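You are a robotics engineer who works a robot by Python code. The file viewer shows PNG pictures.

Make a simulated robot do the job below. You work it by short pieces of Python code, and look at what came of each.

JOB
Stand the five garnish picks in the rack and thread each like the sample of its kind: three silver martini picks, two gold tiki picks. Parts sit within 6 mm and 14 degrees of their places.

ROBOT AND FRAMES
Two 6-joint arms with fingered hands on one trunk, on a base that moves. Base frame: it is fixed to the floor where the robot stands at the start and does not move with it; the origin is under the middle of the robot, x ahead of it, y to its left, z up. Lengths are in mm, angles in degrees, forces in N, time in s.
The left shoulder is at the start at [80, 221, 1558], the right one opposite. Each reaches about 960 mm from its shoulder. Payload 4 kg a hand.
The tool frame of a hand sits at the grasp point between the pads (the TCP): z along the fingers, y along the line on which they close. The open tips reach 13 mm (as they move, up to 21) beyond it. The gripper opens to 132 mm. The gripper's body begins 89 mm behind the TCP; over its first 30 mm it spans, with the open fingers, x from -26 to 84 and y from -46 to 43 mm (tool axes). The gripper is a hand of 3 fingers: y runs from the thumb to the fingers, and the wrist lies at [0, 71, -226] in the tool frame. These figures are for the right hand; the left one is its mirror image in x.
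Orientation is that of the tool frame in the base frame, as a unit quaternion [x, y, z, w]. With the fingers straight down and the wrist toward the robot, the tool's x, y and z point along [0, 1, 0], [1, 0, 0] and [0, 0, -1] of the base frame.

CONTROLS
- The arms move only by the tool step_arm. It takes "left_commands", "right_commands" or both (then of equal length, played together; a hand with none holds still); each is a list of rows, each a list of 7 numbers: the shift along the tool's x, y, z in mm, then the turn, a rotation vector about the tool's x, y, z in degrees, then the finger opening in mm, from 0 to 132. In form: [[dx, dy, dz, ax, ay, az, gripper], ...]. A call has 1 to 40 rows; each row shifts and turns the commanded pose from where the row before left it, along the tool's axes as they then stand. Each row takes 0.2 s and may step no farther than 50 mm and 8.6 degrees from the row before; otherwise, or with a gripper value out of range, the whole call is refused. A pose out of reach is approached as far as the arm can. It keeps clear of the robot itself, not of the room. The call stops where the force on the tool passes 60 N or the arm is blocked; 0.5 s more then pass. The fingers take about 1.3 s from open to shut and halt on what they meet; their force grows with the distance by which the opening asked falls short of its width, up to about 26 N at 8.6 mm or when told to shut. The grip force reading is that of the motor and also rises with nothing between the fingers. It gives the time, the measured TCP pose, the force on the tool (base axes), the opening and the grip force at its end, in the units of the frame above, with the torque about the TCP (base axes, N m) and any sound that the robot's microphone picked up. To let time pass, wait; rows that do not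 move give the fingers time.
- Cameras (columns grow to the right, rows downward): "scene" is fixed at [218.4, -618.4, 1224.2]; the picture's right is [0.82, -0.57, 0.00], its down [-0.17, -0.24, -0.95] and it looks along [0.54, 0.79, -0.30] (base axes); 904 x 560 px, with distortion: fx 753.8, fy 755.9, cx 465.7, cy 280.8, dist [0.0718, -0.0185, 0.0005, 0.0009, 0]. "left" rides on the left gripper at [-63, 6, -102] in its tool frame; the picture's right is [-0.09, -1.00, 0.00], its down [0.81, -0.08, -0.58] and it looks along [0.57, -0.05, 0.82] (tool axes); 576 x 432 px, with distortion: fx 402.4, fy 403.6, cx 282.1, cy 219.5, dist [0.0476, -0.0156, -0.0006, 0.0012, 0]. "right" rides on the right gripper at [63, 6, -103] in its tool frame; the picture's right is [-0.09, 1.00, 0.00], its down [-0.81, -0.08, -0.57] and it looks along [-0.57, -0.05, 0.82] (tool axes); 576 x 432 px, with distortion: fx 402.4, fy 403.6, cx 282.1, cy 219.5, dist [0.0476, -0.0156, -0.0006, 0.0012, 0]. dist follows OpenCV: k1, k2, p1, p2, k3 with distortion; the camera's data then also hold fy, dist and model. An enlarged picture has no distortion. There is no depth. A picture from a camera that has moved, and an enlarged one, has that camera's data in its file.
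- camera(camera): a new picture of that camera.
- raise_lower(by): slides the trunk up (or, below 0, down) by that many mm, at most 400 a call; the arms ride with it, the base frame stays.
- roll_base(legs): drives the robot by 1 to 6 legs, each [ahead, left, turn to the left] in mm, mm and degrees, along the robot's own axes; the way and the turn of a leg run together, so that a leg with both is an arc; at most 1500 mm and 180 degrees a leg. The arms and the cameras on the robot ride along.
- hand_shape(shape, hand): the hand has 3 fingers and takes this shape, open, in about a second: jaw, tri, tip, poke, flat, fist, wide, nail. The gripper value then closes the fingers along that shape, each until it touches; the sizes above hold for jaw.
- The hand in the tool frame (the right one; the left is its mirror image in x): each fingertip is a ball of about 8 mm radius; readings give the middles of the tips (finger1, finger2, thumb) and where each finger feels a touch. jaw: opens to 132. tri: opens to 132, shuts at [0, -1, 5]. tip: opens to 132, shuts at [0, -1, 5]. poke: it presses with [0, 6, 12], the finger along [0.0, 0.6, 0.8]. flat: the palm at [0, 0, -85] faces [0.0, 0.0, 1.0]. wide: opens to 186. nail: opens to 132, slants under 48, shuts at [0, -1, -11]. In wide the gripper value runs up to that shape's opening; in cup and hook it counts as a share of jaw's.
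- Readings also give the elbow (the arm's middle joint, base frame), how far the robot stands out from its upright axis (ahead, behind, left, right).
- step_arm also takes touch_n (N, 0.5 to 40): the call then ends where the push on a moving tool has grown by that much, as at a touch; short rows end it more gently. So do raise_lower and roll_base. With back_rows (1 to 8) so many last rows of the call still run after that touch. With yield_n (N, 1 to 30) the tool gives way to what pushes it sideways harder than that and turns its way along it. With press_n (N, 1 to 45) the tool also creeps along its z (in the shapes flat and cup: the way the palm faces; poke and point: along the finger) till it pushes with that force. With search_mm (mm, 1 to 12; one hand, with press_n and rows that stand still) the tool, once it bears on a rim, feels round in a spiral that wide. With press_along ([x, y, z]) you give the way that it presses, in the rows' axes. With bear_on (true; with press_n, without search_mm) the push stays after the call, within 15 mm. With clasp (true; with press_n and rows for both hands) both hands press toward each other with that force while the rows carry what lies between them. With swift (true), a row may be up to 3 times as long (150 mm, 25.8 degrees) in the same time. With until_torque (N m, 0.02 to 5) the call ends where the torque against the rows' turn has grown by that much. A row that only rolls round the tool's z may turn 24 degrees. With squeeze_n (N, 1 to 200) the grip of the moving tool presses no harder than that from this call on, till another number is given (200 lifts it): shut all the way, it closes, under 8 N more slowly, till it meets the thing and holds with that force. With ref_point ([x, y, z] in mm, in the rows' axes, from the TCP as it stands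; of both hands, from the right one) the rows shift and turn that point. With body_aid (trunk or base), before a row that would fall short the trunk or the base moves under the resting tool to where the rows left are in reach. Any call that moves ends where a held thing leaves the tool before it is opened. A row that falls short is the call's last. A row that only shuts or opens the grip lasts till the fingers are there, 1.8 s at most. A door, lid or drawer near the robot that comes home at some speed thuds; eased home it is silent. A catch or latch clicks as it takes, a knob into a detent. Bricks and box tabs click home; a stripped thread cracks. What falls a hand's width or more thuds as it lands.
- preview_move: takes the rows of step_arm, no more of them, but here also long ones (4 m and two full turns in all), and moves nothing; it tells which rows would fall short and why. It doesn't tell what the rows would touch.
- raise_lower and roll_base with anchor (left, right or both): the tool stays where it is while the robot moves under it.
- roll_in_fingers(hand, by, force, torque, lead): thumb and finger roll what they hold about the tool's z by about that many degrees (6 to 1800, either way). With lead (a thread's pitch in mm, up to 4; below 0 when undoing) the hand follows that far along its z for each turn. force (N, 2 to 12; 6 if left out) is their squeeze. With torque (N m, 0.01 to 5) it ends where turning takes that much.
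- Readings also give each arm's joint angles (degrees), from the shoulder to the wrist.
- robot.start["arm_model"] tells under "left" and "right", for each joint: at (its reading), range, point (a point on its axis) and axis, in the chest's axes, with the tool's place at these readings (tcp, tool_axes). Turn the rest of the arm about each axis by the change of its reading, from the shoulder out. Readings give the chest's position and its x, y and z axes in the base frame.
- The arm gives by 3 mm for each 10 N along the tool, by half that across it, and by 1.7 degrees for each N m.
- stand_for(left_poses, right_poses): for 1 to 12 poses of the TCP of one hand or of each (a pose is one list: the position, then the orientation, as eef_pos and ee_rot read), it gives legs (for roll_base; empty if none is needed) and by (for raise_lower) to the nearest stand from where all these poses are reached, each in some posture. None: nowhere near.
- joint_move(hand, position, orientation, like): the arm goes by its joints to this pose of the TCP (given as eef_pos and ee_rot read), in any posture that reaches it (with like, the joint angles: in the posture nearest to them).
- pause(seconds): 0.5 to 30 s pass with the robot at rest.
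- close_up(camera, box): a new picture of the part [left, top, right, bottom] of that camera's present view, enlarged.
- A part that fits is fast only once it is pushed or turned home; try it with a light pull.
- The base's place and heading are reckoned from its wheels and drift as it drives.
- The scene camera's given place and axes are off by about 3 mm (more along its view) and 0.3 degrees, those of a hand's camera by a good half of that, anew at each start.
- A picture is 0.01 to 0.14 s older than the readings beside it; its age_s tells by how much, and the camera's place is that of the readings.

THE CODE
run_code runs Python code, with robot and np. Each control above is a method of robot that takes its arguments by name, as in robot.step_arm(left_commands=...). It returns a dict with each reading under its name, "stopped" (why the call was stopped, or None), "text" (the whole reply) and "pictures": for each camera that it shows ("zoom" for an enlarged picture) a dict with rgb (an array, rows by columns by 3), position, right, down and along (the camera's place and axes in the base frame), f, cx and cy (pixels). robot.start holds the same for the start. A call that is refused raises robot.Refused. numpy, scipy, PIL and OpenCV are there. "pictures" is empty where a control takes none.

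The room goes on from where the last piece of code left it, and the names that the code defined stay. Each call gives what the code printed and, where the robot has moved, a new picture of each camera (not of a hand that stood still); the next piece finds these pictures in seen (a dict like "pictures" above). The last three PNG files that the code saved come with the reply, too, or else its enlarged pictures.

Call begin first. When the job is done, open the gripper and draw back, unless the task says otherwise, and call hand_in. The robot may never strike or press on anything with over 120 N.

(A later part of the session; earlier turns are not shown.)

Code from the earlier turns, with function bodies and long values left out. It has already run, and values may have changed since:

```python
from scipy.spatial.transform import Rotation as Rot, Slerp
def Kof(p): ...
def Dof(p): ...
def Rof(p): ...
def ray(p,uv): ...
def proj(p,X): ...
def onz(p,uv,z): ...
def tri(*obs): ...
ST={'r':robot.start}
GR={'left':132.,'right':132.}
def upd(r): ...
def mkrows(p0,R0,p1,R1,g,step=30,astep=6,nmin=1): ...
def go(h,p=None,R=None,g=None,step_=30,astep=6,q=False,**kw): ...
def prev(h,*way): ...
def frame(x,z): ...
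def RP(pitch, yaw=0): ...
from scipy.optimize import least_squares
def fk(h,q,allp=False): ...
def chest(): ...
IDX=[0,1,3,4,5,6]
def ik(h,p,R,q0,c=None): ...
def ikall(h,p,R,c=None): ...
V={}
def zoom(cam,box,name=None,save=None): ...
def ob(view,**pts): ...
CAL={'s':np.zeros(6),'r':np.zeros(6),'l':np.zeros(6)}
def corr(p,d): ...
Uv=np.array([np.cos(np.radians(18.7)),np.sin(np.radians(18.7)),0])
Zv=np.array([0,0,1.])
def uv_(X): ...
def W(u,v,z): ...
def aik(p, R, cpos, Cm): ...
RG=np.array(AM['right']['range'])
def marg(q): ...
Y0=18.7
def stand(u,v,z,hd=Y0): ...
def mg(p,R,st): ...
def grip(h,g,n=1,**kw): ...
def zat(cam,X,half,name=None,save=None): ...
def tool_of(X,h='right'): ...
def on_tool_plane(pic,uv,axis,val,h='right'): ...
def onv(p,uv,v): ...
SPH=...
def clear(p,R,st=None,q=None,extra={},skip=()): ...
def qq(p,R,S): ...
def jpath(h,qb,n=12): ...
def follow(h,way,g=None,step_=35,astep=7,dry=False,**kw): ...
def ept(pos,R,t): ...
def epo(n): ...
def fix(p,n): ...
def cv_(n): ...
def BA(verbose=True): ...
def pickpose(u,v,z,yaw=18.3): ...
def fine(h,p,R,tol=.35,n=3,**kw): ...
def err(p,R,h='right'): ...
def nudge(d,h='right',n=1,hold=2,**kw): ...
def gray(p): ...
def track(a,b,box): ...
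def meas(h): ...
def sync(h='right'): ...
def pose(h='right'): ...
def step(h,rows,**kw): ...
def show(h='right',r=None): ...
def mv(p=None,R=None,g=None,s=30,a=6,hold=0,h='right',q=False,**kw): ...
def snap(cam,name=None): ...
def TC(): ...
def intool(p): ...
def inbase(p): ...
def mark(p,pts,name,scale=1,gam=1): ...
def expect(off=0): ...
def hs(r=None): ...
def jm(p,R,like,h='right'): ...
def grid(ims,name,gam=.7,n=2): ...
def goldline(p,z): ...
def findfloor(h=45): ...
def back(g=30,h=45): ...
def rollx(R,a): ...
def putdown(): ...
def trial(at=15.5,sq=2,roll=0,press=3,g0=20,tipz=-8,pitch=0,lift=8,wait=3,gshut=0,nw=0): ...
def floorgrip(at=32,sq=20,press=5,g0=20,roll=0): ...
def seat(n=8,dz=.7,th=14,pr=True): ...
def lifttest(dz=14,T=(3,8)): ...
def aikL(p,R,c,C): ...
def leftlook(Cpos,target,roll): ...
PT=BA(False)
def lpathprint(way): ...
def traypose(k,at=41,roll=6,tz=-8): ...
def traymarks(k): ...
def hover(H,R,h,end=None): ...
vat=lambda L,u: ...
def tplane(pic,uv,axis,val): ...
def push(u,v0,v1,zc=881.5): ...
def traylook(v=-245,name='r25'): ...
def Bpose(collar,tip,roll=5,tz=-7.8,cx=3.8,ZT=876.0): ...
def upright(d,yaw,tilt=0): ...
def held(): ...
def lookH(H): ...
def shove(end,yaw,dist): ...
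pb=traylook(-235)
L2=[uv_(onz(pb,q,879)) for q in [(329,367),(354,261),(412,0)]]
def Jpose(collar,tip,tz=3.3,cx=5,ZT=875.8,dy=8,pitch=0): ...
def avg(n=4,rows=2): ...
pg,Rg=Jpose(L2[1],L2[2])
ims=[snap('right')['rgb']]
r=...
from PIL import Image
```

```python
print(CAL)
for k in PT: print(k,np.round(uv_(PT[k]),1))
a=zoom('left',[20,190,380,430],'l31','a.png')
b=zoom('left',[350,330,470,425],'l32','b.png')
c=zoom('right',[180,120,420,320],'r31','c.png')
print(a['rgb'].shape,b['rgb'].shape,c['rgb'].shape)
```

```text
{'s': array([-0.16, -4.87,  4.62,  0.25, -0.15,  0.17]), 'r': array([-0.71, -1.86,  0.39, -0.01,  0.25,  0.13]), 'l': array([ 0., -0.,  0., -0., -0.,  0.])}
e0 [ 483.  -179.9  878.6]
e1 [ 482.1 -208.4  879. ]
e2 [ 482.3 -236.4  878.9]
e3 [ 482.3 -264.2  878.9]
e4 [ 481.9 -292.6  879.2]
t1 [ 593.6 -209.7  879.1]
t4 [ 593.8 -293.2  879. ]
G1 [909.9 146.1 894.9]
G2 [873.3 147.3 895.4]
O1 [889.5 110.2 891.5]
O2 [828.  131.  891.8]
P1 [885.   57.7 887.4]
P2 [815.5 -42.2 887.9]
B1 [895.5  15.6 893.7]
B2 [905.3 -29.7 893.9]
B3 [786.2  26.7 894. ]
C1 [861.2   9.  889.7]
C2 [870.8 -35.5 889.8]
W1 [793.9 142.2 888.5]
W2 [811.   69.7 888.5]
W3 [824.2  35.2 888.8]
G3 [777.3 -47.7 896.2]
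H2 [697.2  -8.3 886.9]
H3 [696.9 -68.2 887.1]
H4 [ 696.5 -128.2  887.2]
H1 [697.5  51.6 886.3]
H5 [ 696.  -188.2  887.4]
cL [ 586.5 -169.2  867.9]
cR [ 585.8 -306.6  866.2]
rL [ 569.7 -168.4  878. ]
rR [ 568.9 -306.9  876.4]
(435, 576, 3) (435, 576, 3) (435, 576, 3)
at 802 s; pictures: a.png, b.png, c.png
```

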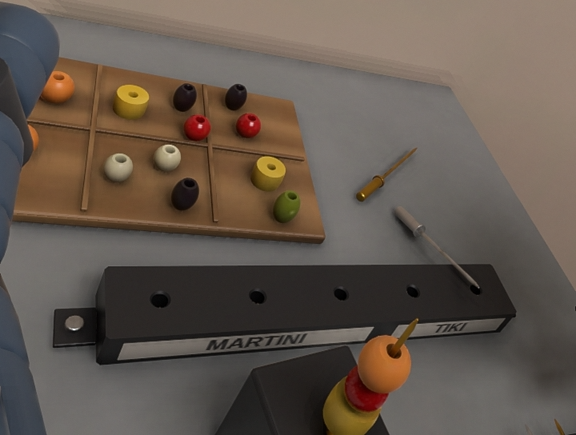

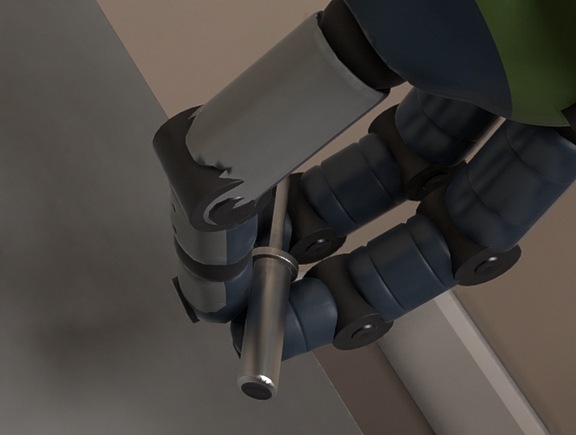

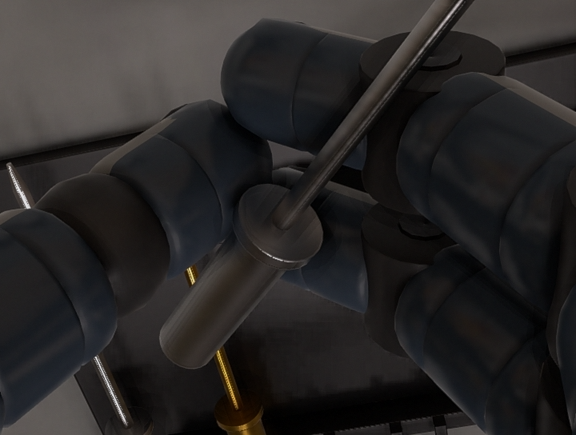

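```python
obsl={'H1':(160.5,299),'H2':(257.5,296),'H3':(341,293),'H4':(413.5,290.5),'G3':(291,196),'P2':(270,166),'B3':(188,183.5),'W2':(120,159.5),'W3':(170,150.5),'C1':(200,120.5),'C2':(252,118.5),'B1':(188.5,88),'B2':(240.5,88),'P1':(133,94),'O1':(59,78)}
pl=V['l31']
def res(d):
    q=corr(pl,d);return np.r_[np.concatenate([proj(q,PT[k])-np.array(v) for k,v in obsl.items()]),d[:3]/2.*.7,d[3:]/.2*.7]
s=least_squares(res,np.zeros(6));print(s.x,np.round(res(np.zeros(6))[:-6].reshape(-1,2).mean(0),1),np.round(s.fun[:-6],1))
CAL['l']=s.x
P,R=pose('right')
L=corr(V['l32'],CAL['l']);Rr=inbase(V['r31'])
for n,a,b in (('end',(258,388),(186,346)),('collar',(276,260),(281,222))):
    X,e=tri((L,a),(Rr,b));print(n,R.T@(X-P),e)
```

```text
[ 1.68 -0.73  3.12  0.12 -0.08  0.03] [ 2.6 -3.1] [-0.3  0.5  0.1 -0.3 -0.3 -0.1 -1.   0.1  0.9 -0.1  1.1  1.   1.6 -0.1  0.5 -0.3  0.1 -0.5 -0.2 -0.5 -0.7 -0.2 -0.5  0.  -1.1  0.1 -0.1  1.1 -0.2
 -0.5]
end [-29.36 -12.03  -2.23] [0.7 0.7]
collar [ -1.25   4.61 -11.14] [1.02 1.02]
at 802 s; pictures: none, as the robot has not moved
```

```python
print(np.round(SPH).tolist()); print(RG[IDX].tolist())
PE=np.array([-29.4,-12,-2.2]);PD=np.array([28.1,16.6,-8.9]);PD/=np.linalg.norm(PD)
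def tiltR(el,psi,d=None,spin=0):
    # hand orientation that gives the held pick elevation el and table azimuth psi; tool -z stays in the pick's vertical plane
    d=PD if d is None else d
    up=np.array([0,0,-1.]);n=up-d*(up@d);n/=np.linalg.norm(n);A=np.array([d,n,np.cross(d,n)]).T
    a=np.radians(Y0+psi);e=np.radians(el);hv=np.array([np.cos(a),np.sin(a),0]);dw=hv*np.cos(e)+Zv*np.sin(e);nw=-hv*np.sin(e)+Zv*np.cos(e)
    B=np.array([dw,nw,np.cross(dw,nw)]).T
    return B@Rot.from_euler('x',spin,degrees=True).as_matrix()@A.T
S=chest()
for H in ('H1','H2','H3'):
  for psi in (60,75,90):
    print(H,psi)
    for el in (15,35,50,70,88):
        R=tiltR(el,psi);p=np.array([*PT[H][:2],884+(15 if el<45 else 0)])-R@PE;s=aik(p,R,*S)
        print('   ',el,[ (np.round(q[IDX]).astype(int).tolist(),round(marg(q))) for q in s],clear(p,R,S,s[0] if s else None,skip=('rack',)),clear(p,R))
```

```text
[[12.0, 30.0, -13.0, 11.0], [-12.0, 30.0, -13.0, 11.0], [12.0, 43.0, -42.0, 13.0], [-12.0, 43.0, -42.0, 13.0], [12.0, 38.0, -70.0, 13.0], [-12.0, 38.0, -70.0, 13.0], [0.0, -24.0, -14.0, 10.0], [0.0, -43.0, -41.0, 13.0], [0.0, -38.0, -70.0, 13.0], [0.0, 18.0, -110.0, 34.0], [0.0, -18.0, -110.0, 34.0], [0.0, 10.0, -140.0, 42.0], [-40.0, 10.0, -130.0, 25.0], [66.0, 6.0, -108.0, 26.0], [0.0, 45.0, -195.0, 50.0], [0.0, 71.0, -226.0, 70.0]]
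[[-107.0, 107.0], [-66.0, 124.0], [2.0, 147.0], [-164.0, 164.0], [-115.0, 115.0], [-172.0, 172.0]]
H1 60
    15 [] (10, 'board', 1) (10, 'board', 1)
    35 [] (20, 'board', 1) (20, 'rack', 6)
    50 [([-37, 51, 38, 35, -92, 28], 23), ([-37, 51, 38, -145, 92, -152], 19)] (12, 'block', 8) (8, 'rack', 6)
    70 [([-35, 35, 61, 43, -84, 19], 31), ([-35, 35, 61, -137, 84, -161], 11)] (-6, 'block', 8) (-6, 'block', 8)
    88 [([-32, 27, 66, 54, -73, 3], 42), ([-32, 27, 66, -126, 73, -177], -5)] (-29, 'block', 10) (-29, 'block', 10)
H1 75
    15 [] (15, 'board', 1) (14, 'rack', 6)
    35 [] (21, 'block', 7) (20, 'rack', 6)
    50 [] (11, 'block', 7) (8, 'rack', 6)
    70 [([-32, 43, 48, 45, -92, 2], 23), ([-32, 43, 48, -135, 92, -178], -6)] (2, 'block', 8) (2, 'block', 8)
    88 [([-29, 35, 51, 57, -85, -13], 30), ([-29, 35, 51, -123, 85, 167], 5)] (-14, 'block', 10) (-14, 'block', 10)
H1 90
    15 [] (22, 'block', 7) (12, 'rack', 1)
    35 [] (14, 'block', 7) (14, 'block', 7)
    50 [] (9, 'block', 7) (8, 'rack', 6)
    70 [] (9, 'block', 7) (9, 'block', 7)
    88 [] (9, 'block', 7) (9, 'rack', 6)
H2 60
    15 [] (10, 'board', 1) (10, 'board', 1)
    35 [([-35, 57, 30, 30, -103, 33], 12), ([-35, 57, 30, -150, 103, -147], 12)] (13, 'block', 7) (13, 'block', 7)
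    50 [([-33, 42, 56, 36, -101, 29], 14), ([-33, 42, 56, -144, 101, -151], 14)] (7, 'block', 7) (7, 'block', 7)
    70 [([-30, 29, 71, 44, -91, 18], 24), ([-30, 29, 71, -136, 91, -162], 10)] (-6, 'block', 8) (-6, 'block', 8)
    88 [([-27, 21, 74, 55, -79, 2], 36), ([-27, 21, 74, -125, 79, -178], -6)] (-13, 'block', 8) (-13, 'block', 8)
H2 75
    15 [] (13, 'block', 7) (12, 'rack', 0)
    35 [] (10, 'block', 7) (10, 'block', 7)
    50 [([-32, 47, 45, 33, -106, 13], 9), ([-32, 47, 45, -147, 106, -167], 5)] (6, 'block', 7) (6, 'block', 7)
    70 [([-28, 35, 60, 45, -100, 3], 15), ([-28, 35, 60, -135, 100, -177], -5)] (2, 'block', 8) (2, 'block', 8)
    88 [([-24, 29, 62, 57, -91, -12], 24), ([-24, 29, 62, -123, 91, 168], 4)] (1, 'block', 7) (1, 'block', 7)
H2 90
    15 [] (9, 'block', 7) (9, 'block', 7)
    35 [] (10, 'block', 7) (10, 'block', 7)
    50 [([-32, 56, 29, 28, -107, -5], 8), ([-32, 56, 29, -152, 107, 175], -3)] (9, 'block', 7) (8, 'rack', 6)
    70 [([-27, 45, 44, 42, -105, -14], 10), ([-27, 45, 44, -138, 105, 166], 6)] (9, 'block', 7) (9, 'block', 7)
    88 [([-22, 41, 41, 55, -100, -28], 15), ([-22, 41, 41, -125, 100, 152], 15)] (9, 'block', 7) (9, 'rack', 6)
H3 60
    15 [] (10, 'board', 1) (10, 'board', 1)
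    35 [([-31, 46, 51, 31, -114, 34], 1), ([-31, 46, 51, -149, 114, -146], 1)] (13, 'block', 7) (13, 'block', 7)
    50 [([-28, 35, 67, 36, -108, 28], 7), ([-28, 35, 67, -144, 108, -152], 7)] (10, 'block', 7) (8, 'rack', 6)
    70 [([-24, 24, 79, 45, -97, 16], 18), ([-24, 24, 79, -135, 97, -164], 8)] (13, 'block', 7) (9, 'rack', 6)
    88 [([-21, 17, 81, 56, -85, 0], 30), ([-21, 17, 81, -124, 85, -180], -8)] (18, 'block', 7) (9, 'rack', 6)
H3 75
    15 [] (13, 'block', 7) (12, 'rack', 0)
    35 [([-31, 50, 44, 25, -118, 18], -3), ([-31, 50, 44, -155, 118, -162], -3)] (13, 'block', 7) (13, 'block', 7)
    50 [([-27, 40, 59, 33, -114, 12], 1), ([-27, 40, 59, -147, 114, -168], 1)] (17, 'block', 7) (8, 'rack', 6)
    70 [([-22, 30, 69, 45, -106, 2], 9), ([-22, 30, 69, -135, 106, -178], -6)] (25, 'block', 7) (9, 'rack', 6)
    88 [([-18, 25, 69, 57, -98, -13], 17), ([-18, 25, 69, -123, 98, 167], 5)] (30, 'board', 1) (9, 'rack', 6)
H3 90
    15 [] (11, 'block', 7) (11, 'block', 7)
    35 [([-32, 54, 37, 18, -120, 2], -5), ([-32, 54, 37, -162, 120, -178], -6)] (20, 'block', 7) (20, 'rack', 6)
    50 [([-28, 45, 49, 28, -118, -4], -3), ([-28, 45, 49, -152, 118, 176], -4)] (24, 'board', 1) (8, 'rack', 6)
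    70 [([-22, 38, 55, 42, -113, -14], 2), ([-22, 38, 55, -138, 113, 166], 2)] (28, 'board', 1) (9, 'rack', 6)
    88 [([-17, 35, 51, 54, -107, -28], 8), ([-17, 35, 51, -126, 107, 152], 8)] (29, 'board', 1) (9, 'rack', 6)
at 802 s; pictures: none, as the robot has not moved
```

```python
S=chest()
def lowest(R): # lowest point of closed fingers / pick end relative to the TCP
    tips=np.array([[12,5.2,4.4,8],[-11.7,5.5,3.8,8],[.4,-6.1,3.6,8]]);A=np.vstack([tips,SPH[:9],np.r_[PE,4.5]])
    return np.min((A[:,:3]@R.T)[:,2]-A[:,3])
way=[]
for el in (15,25,35,45,55):
    R=tiltR(el,0);p=W(615,-125,0)-R@PE;p[2]=859+6-lowest(R);way.append((p,R));s=aik(p,R,*S)
    print(el,np.round(uv_(p)),np.round(s[0][IDX]),round(marg(s[0])),clear(p,R,S,s[0],skip=('table',)))
print(uv_(pose()[0]), np.degrees(np.arctan2(*uv_(pose()[1]@PD)[[1,0]])))
```

```text
15 [ 646. -120.  877.] [ -27.   29.   76.   41. -103.   99.] 12 (-8, 'rack', 0)
25 [ 646. -120.  878.] [-29.  24.  86.  36. -99.  96.] 16 (-3, 'rack', 0)
35 [ 645. -120.  879.] [-32.  19.  93.  29. -94.  93.] 21 (3, 'rack', 0)
45 [ 643. -120.  883.] [-35.  13.  99.  23. -87.  91.] 28 (12, 'rack', 0)
55 [ 641. -120.  888.] [-38.   8. 104.  16. -79.  88.] 36 (22, 'block', 7)
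[ 609.96 -235.19  924.52] -38.5276788503604
at 802 s; pictures: none, as the robot has not moved
```

```python
way=[]
for el in (15,25,35,45,55,62):
    R=tiltR(el,0);p=W(600,-120,0)-R@PE;p[2]=859+(10 if el<30 else 6)-lowest(R);way.append((p,R));s=aik(p,R,*S)
    print(el,np.round(uv_(p)),round(marg(s[0])),clear(p,R,S,s[0],skip=('table',)))
R=way[1][1];p=way[1][0].copy();p[2]=925
mv(p,R,s=6,a=2)
ims=[zoom('right',[180,120,420,320])['rgb']]
mv(*way[1],s=6,a=2,touch_n=2)
ims.append(zoom('right',[180,120,420,320])['rgb'])
mv(*way[2],s=4,a=2,hold=5,touch_n=2)
ims.append(zoom('right',[180,120,420,320])['rgb'])
grid([V['r31']['rgb']]+ims,'a.png')
```

```text
15 [ 631. -115.  881.] 11 (5, 'rack', 0)
25 [ 631. -115.  882.] 15 (10, 'rack', 0)
35 [ 630. -115.  879.] 21 (14, 'rack', 0)
45 [ 628. -115.  883.] 28 (17, 'block', 7)
55 [ 626. -115.  888.] 36 (17, 'block', 7)
62 [ 623. -115.  891.] 40 (17, 'block', 7)
t 806.9 uvz [ 631.17 -115.5   925.08] read- [-0.25 -0.19  0.12] 0.1deg F [-0.2, -0.2, 0.5] w 0.0 gf 3.9 J [ -31.   24.   94.   36. -105.  103.]  []
t 809.2 uvz [ 631.33 -115.22  881.88] read- [-0.06  0.89 -0.58] 0.2deg F [0.3, 0.4, -0.3] w 0.0 gf 4.3 J [ -31.   22.   90.   36. -100.   99.]  []
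t 811.6 uvz [ 630.43 -115.58  879.04] read- [ 0.67 -1.12  0.06] 0.3deg F [0.15, 0.19, -0.06] w 0.0 gf 4.1 J [-34.  17.  97.  29. -94.  95.]  []
at 812 s; pictures: scene, right, a.png
```

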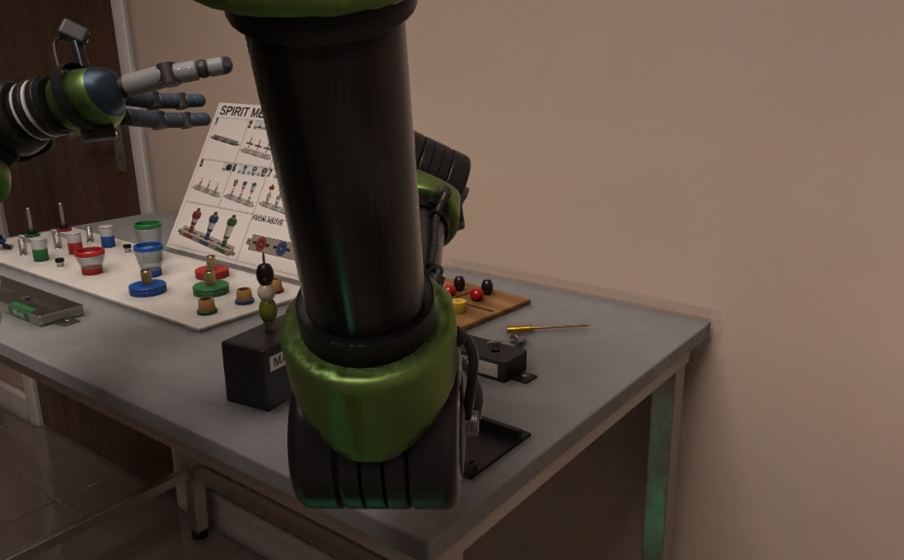

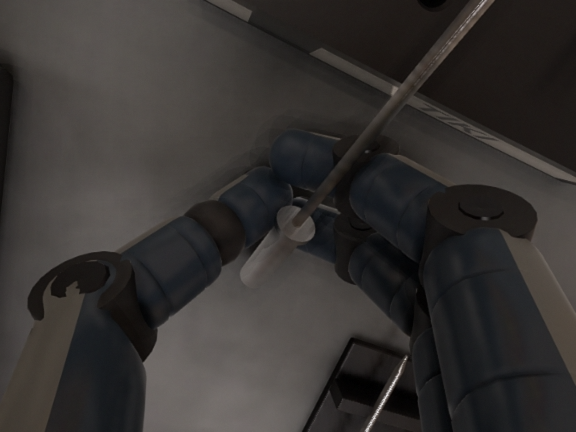

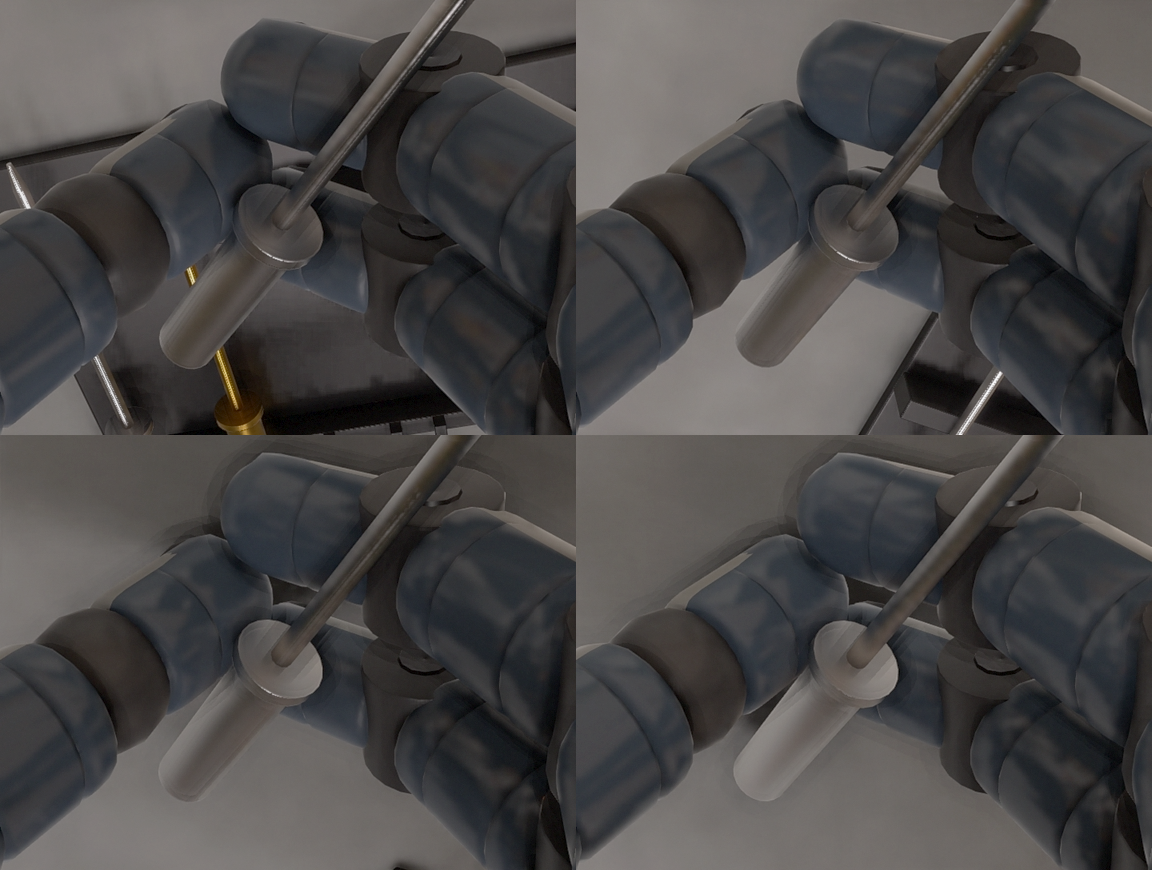

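```python
ims=[]
for k in (3,4):
    mv(*way[k],s=4,a=2,hold=2,touch_n=2)
    ims.append(zoom('right',[180,120,420,320])['rgb'])
    upd(robot.pause(seconds=4))
    ims.append(zoom('right',[180,120,420,320])['rgb'])
grid(ims,'a.png')
```

```text
t 813.2 uvz [ 628.24 -115.43  883.38] read- [-0.71 -0.28  1.12] 0.2deg F [0.35, -0.18, 0.19] w 0.0 gf 3.7 J [-37.  12. 103.  22. -88.  93.]  []
t 819.0 uvz [ 625.64 -115.64  887.99] read- [ 0.46 -1.48  0.51] 0.2deg F [-0.08, 0.07, -0.12] w 0.0 gf 3.5 J [-40.   6. 107.  16. -79.  90.]  []
at 823 s; pictures: scene, right, a.png
```

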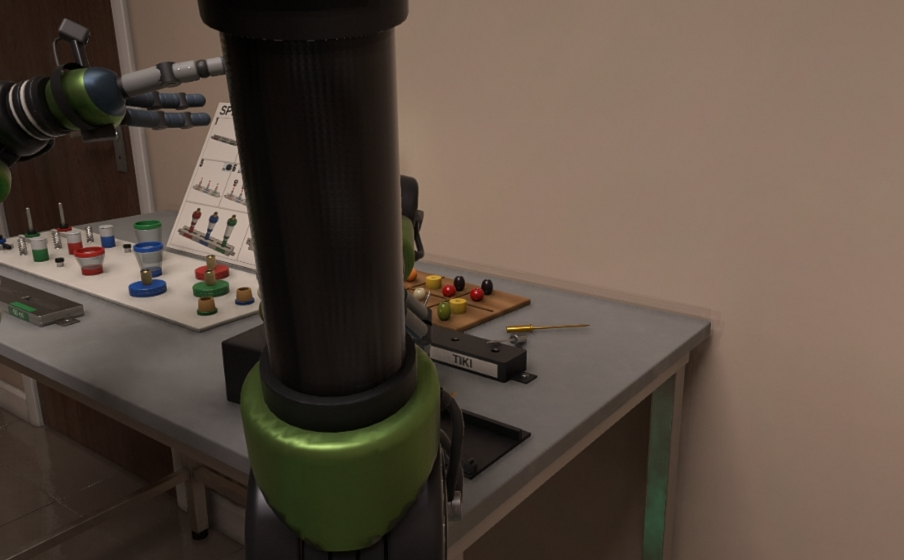

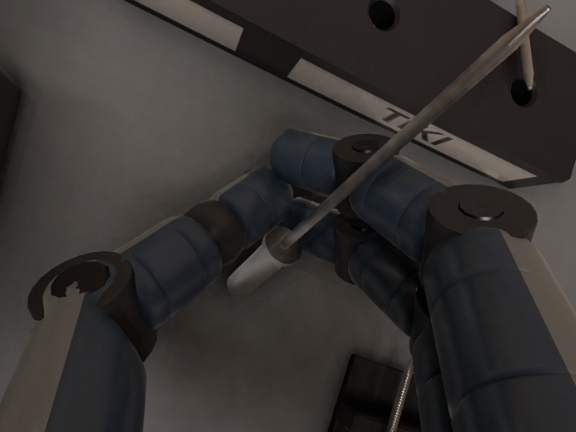

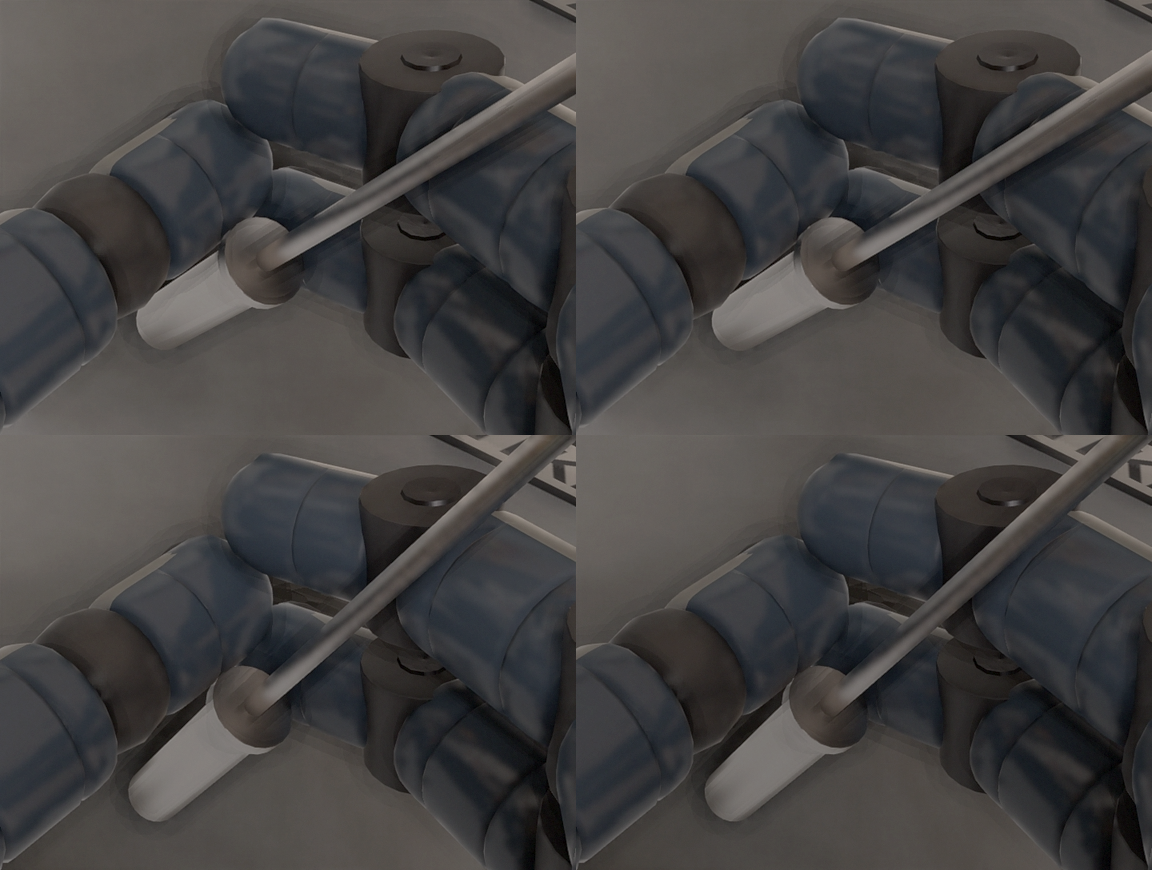

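```python
a=snap('right','r32');z=zoom('right',[200,200,330,298],'r33','b.png')
zat('left',W(620,-125,900),70,'l33','a.png')
zoom('right',[480,0,576,72],'r34','c.png')
hs()
```

```text
w 0.0 gf 3.9 tips [[12.0, 5.2, 4.4], [-11.7, 5.5, 3.8], [0.4, -6.1, 3.6]] touch None F [-0.14, 0.08, -0.07]
at 823 s; pictures: b.png, a.png, c.png
```

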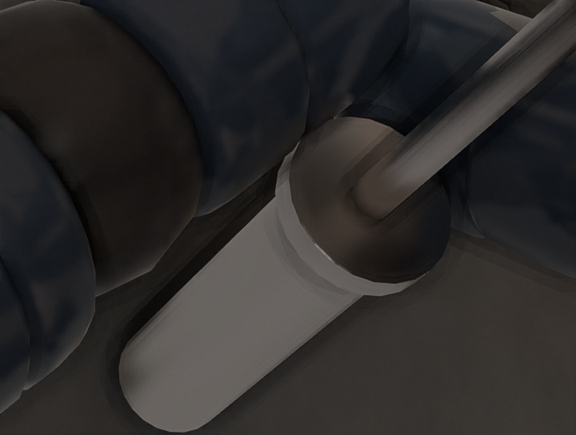

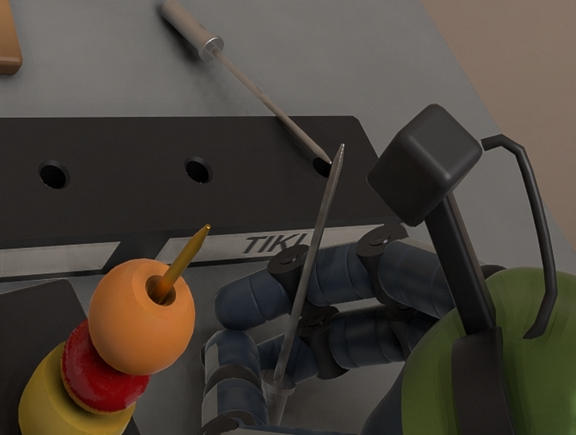

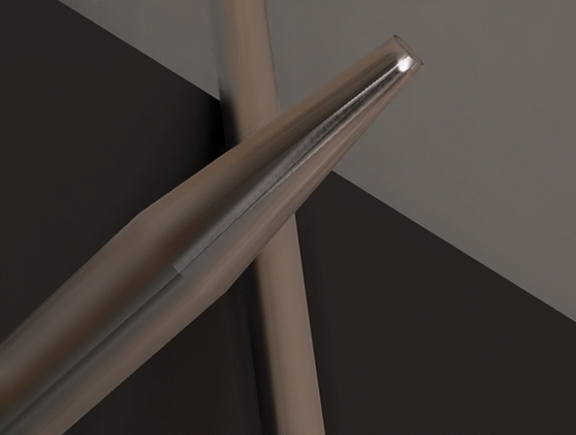

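```python
P,R=pose('right');L=corr(V['l33'],CAL['l'])
tp,e=tri((L,(342,144)),(inbase(V['r34']),(409,49)));cl,e2=tri((L,(279,384)),(inbase(V['r33']),(371,199)))
print(uv_(tp),e,uv_(cl),e2,np.linalg.norm(tp-cl))
d=(tp-cl)/np.linalg.norm(tp-cl);en=cl-33.5*d;print('end',uv_(en),'el',np.degrees(np.arcsin(d[2])),'az',np.degrees(np.arctan2(*uv_(d)[[1,0]])))
print('tool end',R.T@(en-P),'collar',R.T@(cl-P),'d',R.T@d, proj(inbase(V['r33']),en))
print('tips',[uv_(P+R@np.array(t)) for t in ST['r']['right_fingertips']])
```

```text
[ 652.32 -125.74  960.77] [1.49 1.49] [ 612.11 -118.87  896.14] [0.96 0.96] 76.42764694757444
end [ 594.49 -115.86  867.81] el 57.743529128271206 az -9.701872220096533
tool end [-31.83 -18.58  -4.4 ] collar [ -6.11   0.13 -14.92] d [ 0.77  0.56 -0.31] [159.08 406.09]
tips [array([ 638.43, -114.  ,  892.9 ]), array([ 622.48, -126.33,  880.41]), array([ 625.82, -110.18,  883.45])]
at 823 s; pictures: none, as the robot has not moved
```

```python
PEh=np.array([-29.4,-12,0.8]);E=W(595.5,-116.5,861.5)
def lowf(R):
    A=np.vstack([[[12,5.2,4.4,8],[-11.7,5.5,3.8,8],[.4,-6.1,3.6,8]],SPH[:9]]);return np.min((A[:,:3]@R.T)[:,2]-A[:,3])
ims=[]
for el in (55,46,38,28):
    R=tiltR(el,0);p=E-R@PEh;p[2]=max(p[2],859+1.2-lowf(R));print(el,uv_(p),p[2]+lowf(R)-859)
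    r=mv(p,R,s=2,a=1.5,hold=2,touch_n=2)
    ims.append(zoom('right',[180,120,420,320])['rgb'])
    if r['stopped']: break
grid(ims,'a.png')
```

```text
55 [ 619.14 -111.88  882.2 ] 7.628555791181611
t 824.6 uvz [ 619.19 -111.83  881.98] read- [ 0.24  0.25 -1.28] 0.2deg F [-0.36, 0.08, -0.19] w 0.0 gf 3.9 J [-41.   6. 106.  15. -78.  91.]  []
46 [ 622.09 -111.88  878.25] 4.263253444882594
t 826.6 uvz [ 622.17 -112.01  878.18] read- [ 0.44 -0.76 -0.38] 0.1deg F [-0.22, 0.22, 0.01] w 0.0 gf 3.4 J [-38.  10. 103.  21. -86.  92.]  []
38 [ 624.16 -111.88  874.52] 1.2000000000000455
t 828.2 uvz [ 622.27 -112.23  877.6 ] read- [0. 0. 0.] 0.0deg F [0.3, -0.1, 1.8] w 0.0 gf 4.0 J [-36.  13. 101.  24. -90.  94.] STOP stopped in row 5 (right hand): the force on the tool changed by as much as was asked; the commanded pose now lies on the row's line, as far along as the tool got []
at 828 s; pictures: scene, right, a.png
```

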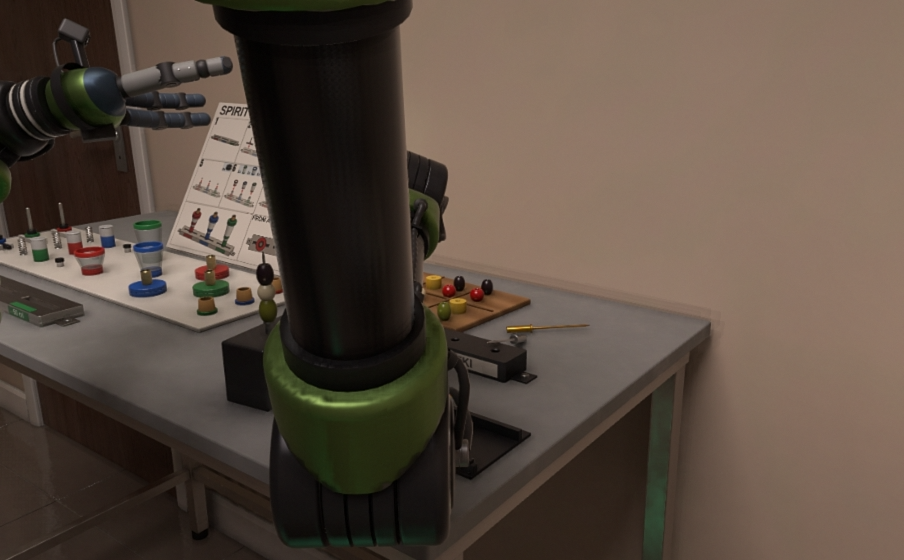

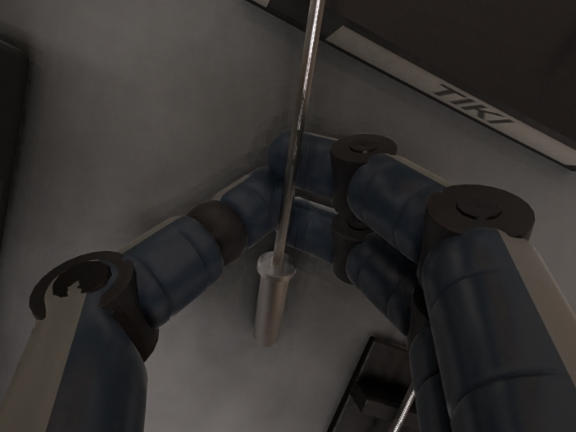

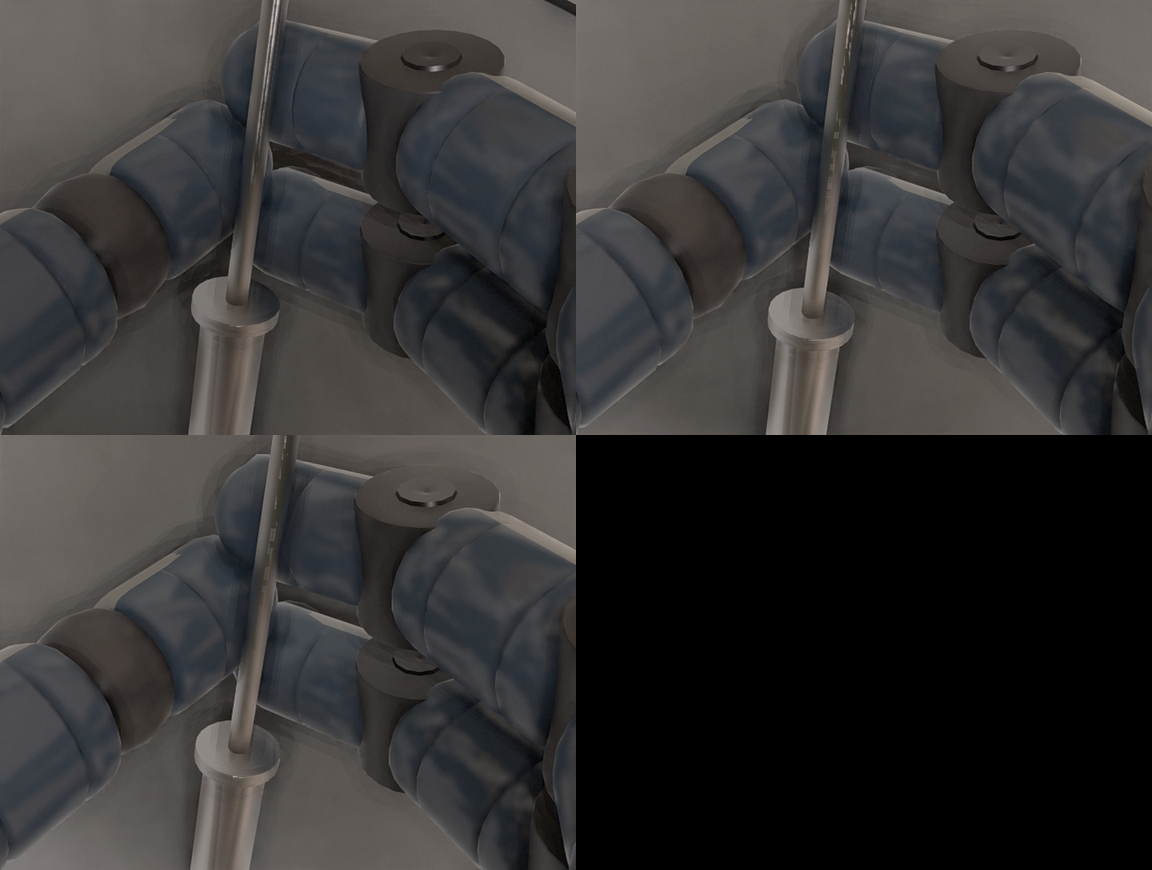

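```python
nudge([0,0,2]);show()
a=snap('right','r35');zoom('right',[200,235,350,350],'r36','b.png')
zat('left',W(620,-115,890),75,'l34','a.png')
```

```text
t 828.8 uvz [ 622.59 -112.4   879.59] read- [ 1.82 -0.98 -0.09] 0.8deg F [-0.46, 0.03, 0.09] w 0.0 gf 3.6 J [-36.  13. 100.  25. -90.  94.]  []
at 829 s; pictures: scene, b.png, a.png
```

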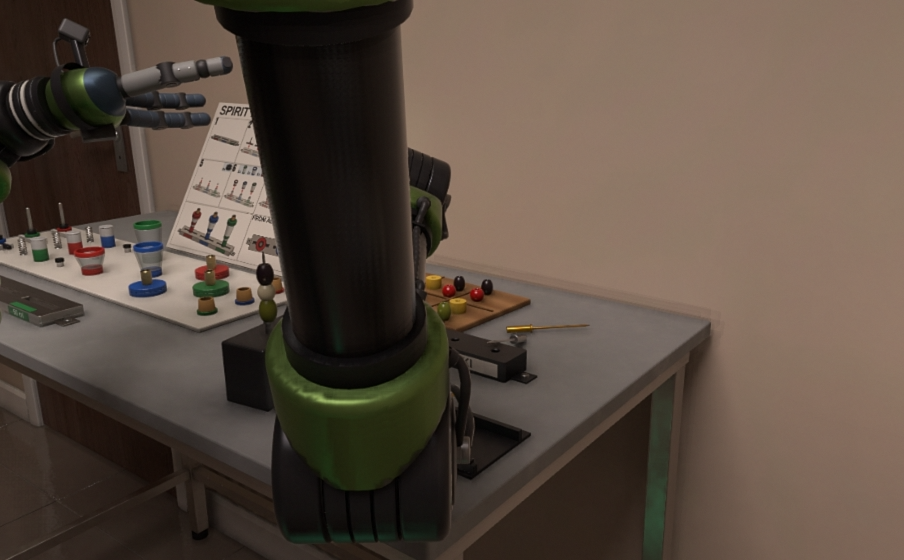

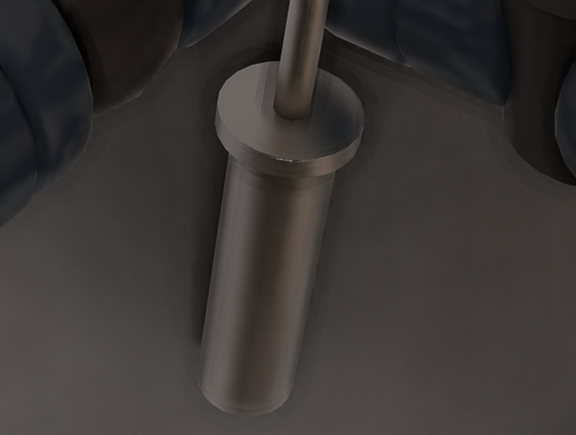

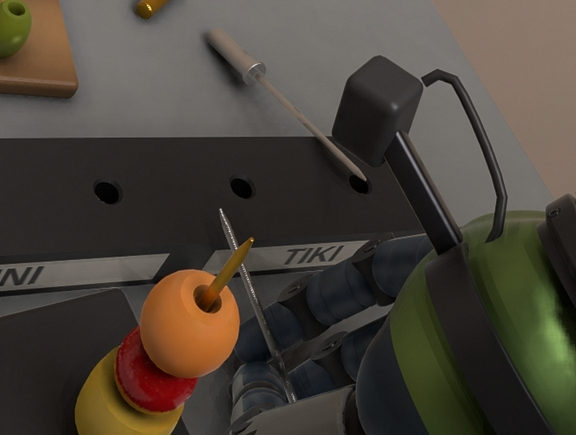

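```python
def onsph(pic,uv,C,r):
    o,d=ray(pic,uv);b=(C-o)@d;q=r*r-(np.linalg.norm(C-o)**2-b*b)
    return [o+d*(b+s*np.sqrt(max(q,0))) for s in (-1,1)]
P,R=pose('right');Z=inbase(V['r36']);L=corr(V['l34'],CAL['l'])
en=onz(Z,(245,388),866.3);print('end',uv_(en))
for c in onsph(Z,(293,108),en,33.5): print('collar',uv_(c),R.T@(c-P))
for c in onsph(L,(221,208),en,111.5): print('tip',uv_(c),proj(inbase(V['r35']),c))
print('tips',[uv_(P+R@np.array(t)) for t in ST['r']['right_fingertips']])
```

```text
end [ 574.51 -128.59  866.3 ]
collar [ 603.86 -118.57  878.98] [-17.87  -3.46  -7.62]
collar [ 594.97 -130.15  839.82] [-45.31  -6.44  23.75]
tip [673.36 -98.35 909.64] [345.41 -36.42]
tip [673.36 -98.35 909.64] [345.41 -36.42]
tips [array([ 637.12, -110.46,  880.85]), array([ 616.83, -121.89,  871.59]), array([ 621.25, -108.32,  875.7 ])]
at 829 s; pictures: none, as the robot has not moved
```

```python
def endpos(save=None):
    z=zoom('right',[180,235,400,400],'rz',save);return z
dv=W(1,0.0,0.15)
ims=[endpos()['rgb']]
nudge(dv*5,n=5);ims.append(endpos()['rgb'])
nudge(dv*10,n=1);ims.append(endpos()['rgb']);show()
grid(ims,'a.png')
```

```text
t 831.0 uvz [ 637.88 -112.48  881.88] read- [ 1.05 -0.11 -0.58] 0.5deg F [0.06, 0.35, -0.07] w 0.0 gf 4.0 J [-35.  15.  98.  25. -90.  93.]  []
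at 831 s; pictures: scene, right, a.png
```

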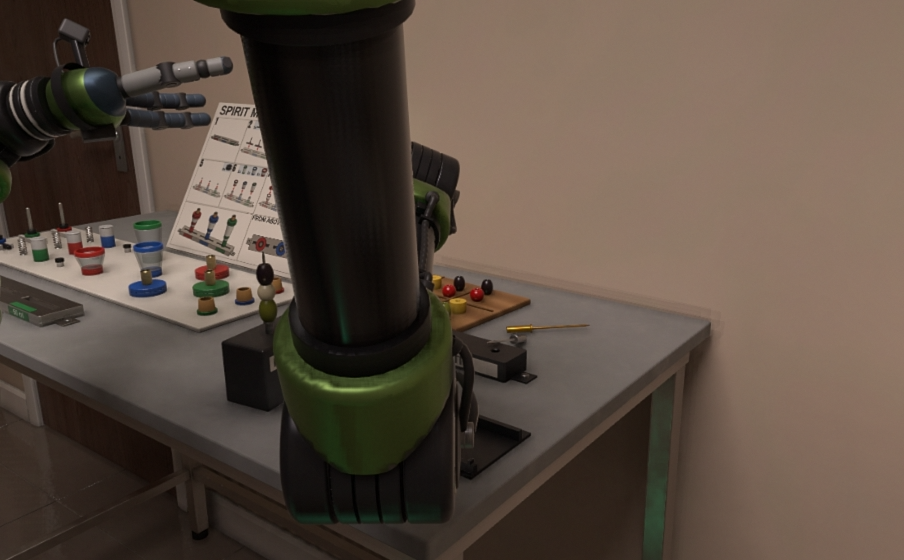

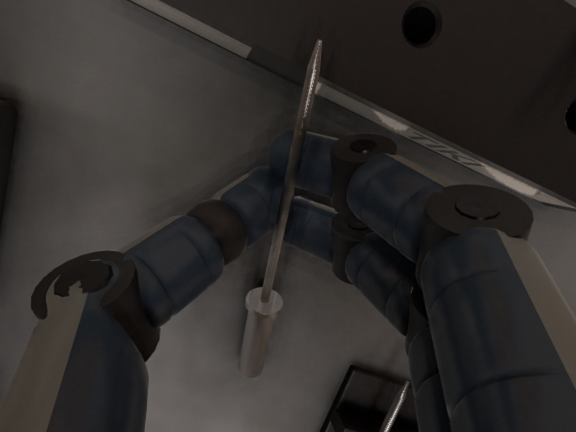

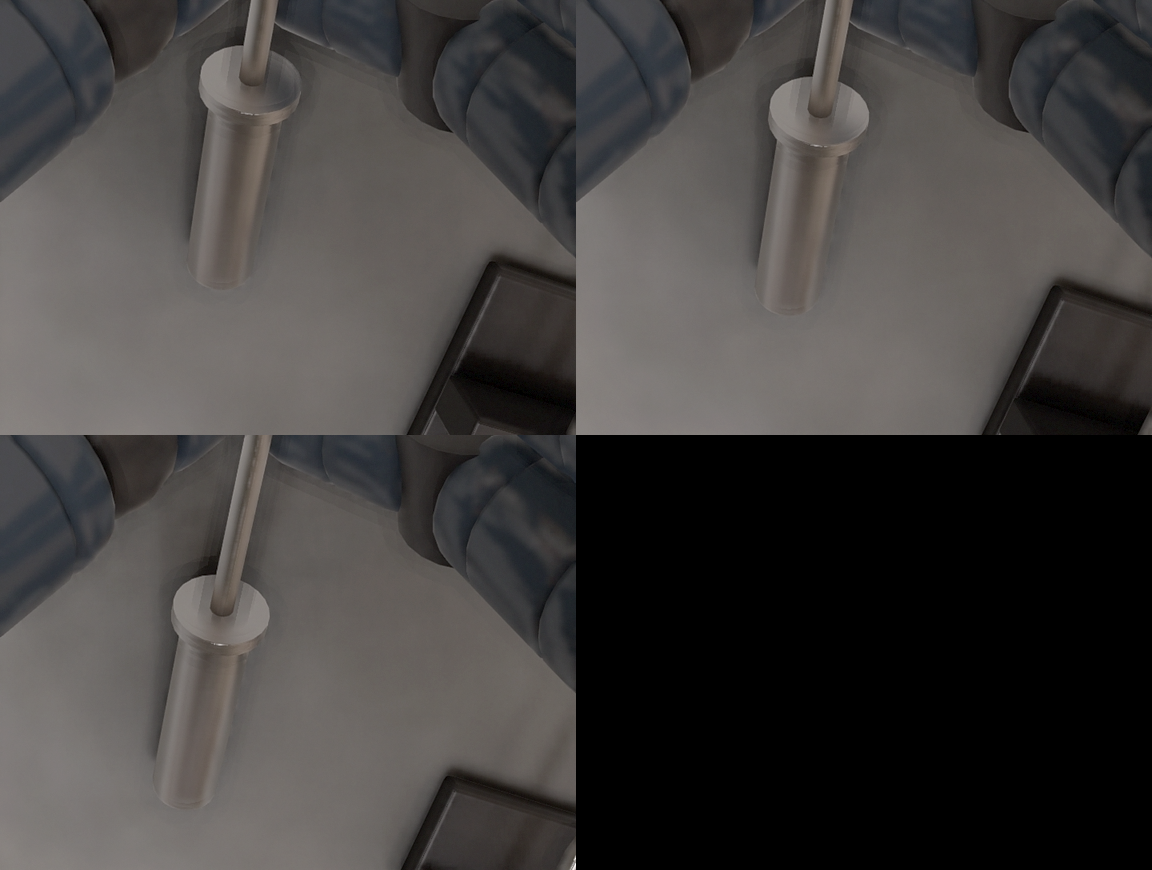

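```python
def dirw(el,psi):
    a=np.radians(Y0+psi);e=np.radians(el);return np.array([np.cos(a)*np.cos(e),np.sin(a)*np.cos(e),np.sin(e)])
E=W(574.5,-128.6,864.5);VA=np.array([0,-.3,-4.1])
R=RP(15,Y0+8);p=E+68*dirw(18,0)-R@VA;S=chest();s=aik(p,R,*S);print(np.round(s[0][IDX]),clear(p,R,S,s[0]),p[2]+lowf(R))
mv(p,R,s=2.5,a=2,hold=2,touch_n=2)
a=snap('right','r37')
zat('left',W(630,-125,890),75,'l35','a.png')
```

```text
[-30.  15.  98.  31. -83. 113.] (10, 'rack', 0) 866.8541587621133
t 834.2 uvz [ 640.35 -128.81  881.51] read- [ 0.47 -0.36 -0.21] 0.2deg F [-0.09, -0.14, -0.38] w 0.0 gf 3.7 J [-30.  14.  99.  31. -84. 113.]  []
at 834 s; pictures: scene, right, a.png
```

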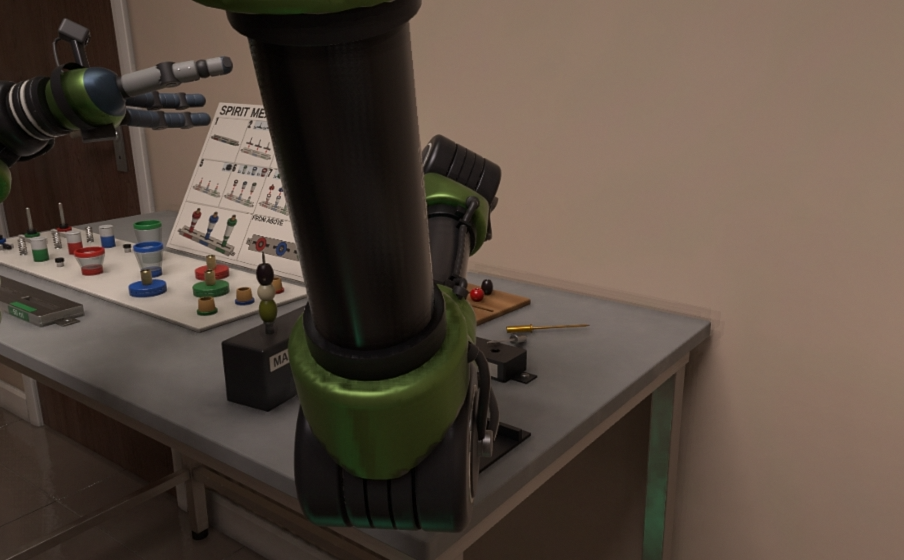

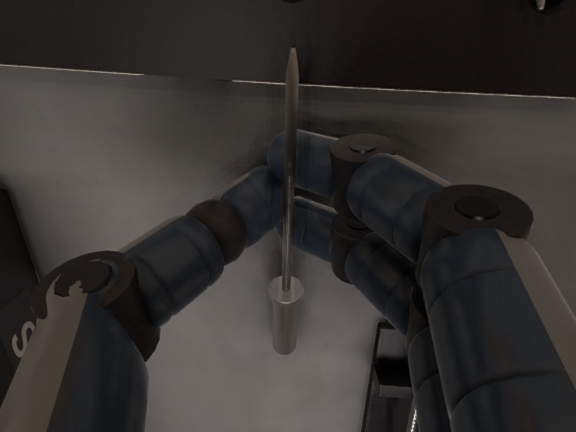

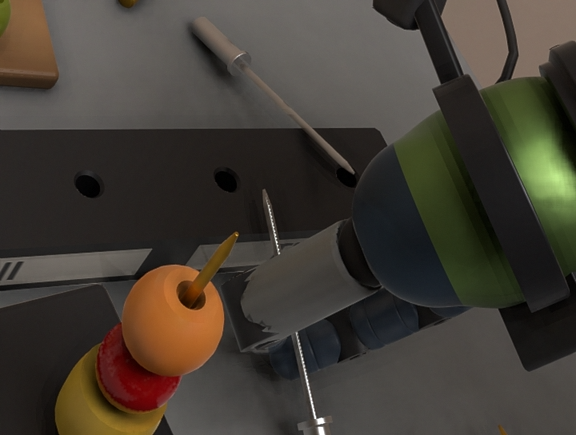

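```python
nudge([0,0,-3.5],n=3,touch_n=2)
for g in (4,8,12,16,24,30): step('right',[[0,0,0,0,0,0,g]]*2)
hs()
mv(pose()[0]+[0,0,30]-Uv*20,RP(10,Y0),s=6,hold=1)
a=snap('right','r38')
```

```text
w 29.3 gf 0.1 tips [[11.8, 23.2, 6.2], [-12.1, 23.4, 5.3], [-0.2, -24.3, 3.9]] touch [None, [-16.1, 22.4, 14.4], None] F [-0.2, 0.28, 1.59] 
t 842.9 uvz [ 620.37 -128.76  907.59] read- [ 0.27  0.19 -0.69] 0.1deg F [0.3, -0.2, -0.3] w 29.2 gf 0.1 J [-32.  15. 103.  28. -87. 126.]  []
at 843 s; pictures: scene, right
```

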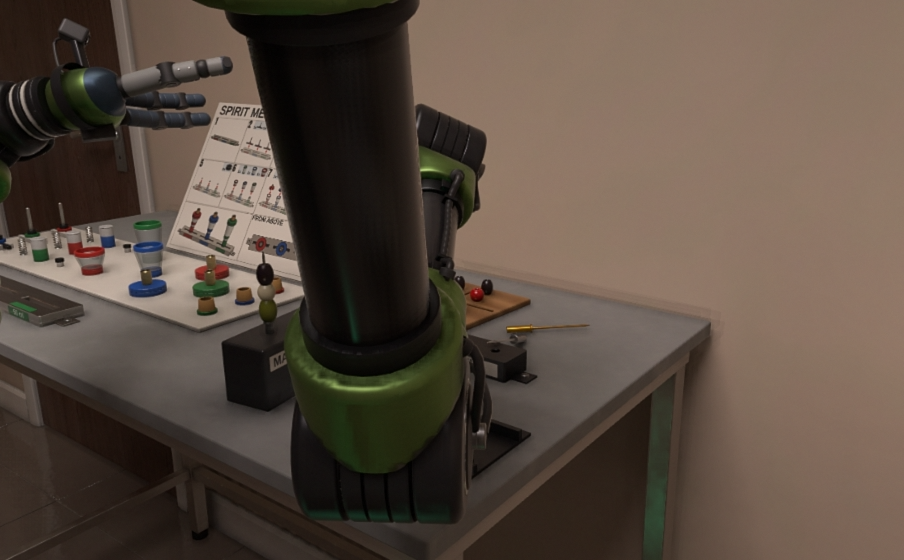

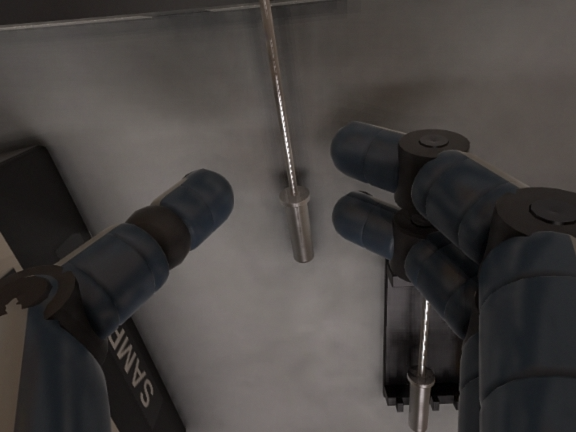

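```python
Z=inbase(V['r38']);en=onz(Z,(304,256),866.6);print(uv_(en),[uv_(c) for c in onsph(Z,(294,195),en,33.5)], uv_(onz(Z,(265,2),888.8)))
grip('right',0,6)
R=RP(0,Y0-38);nm=np.array([6.2,-.45,4.0]);S=chest()
T0=np.array([*(en-Uv*17)[:2],860+10.8]);p=T0-R@nm
for pp in (p+[0,0,30],p,p+Uv*55):
    s=aik(pp,R,*S);print(np.round(s[0][IDX]),clear(pp,R,S,s[0],skip=('table',)))
```

```text
[ 576.72 -133.83  866.6 ] [array([ 608.99, -131.89,  875.38]), array([ 594.16, -131.25,  838.11])] [ 673.08 -128.49  888.8 ]
w 0.4 gf 8.3 tips [[11.9, 3.1, 5.3], [-11.7, 3.9, 3.9], [0.2, -4.7, 2.3]] {} None
[-38.   9. 111.   8. -81. 169.] (21, 'tray', 0)
[-38.   7. 108.   8. -76. 169.] (-9, 'tray', 0)
[-34.  13. 100.  11. -75. 164.] (-5, 'tray', 0)
at 845 s; pictures: scene, right
```

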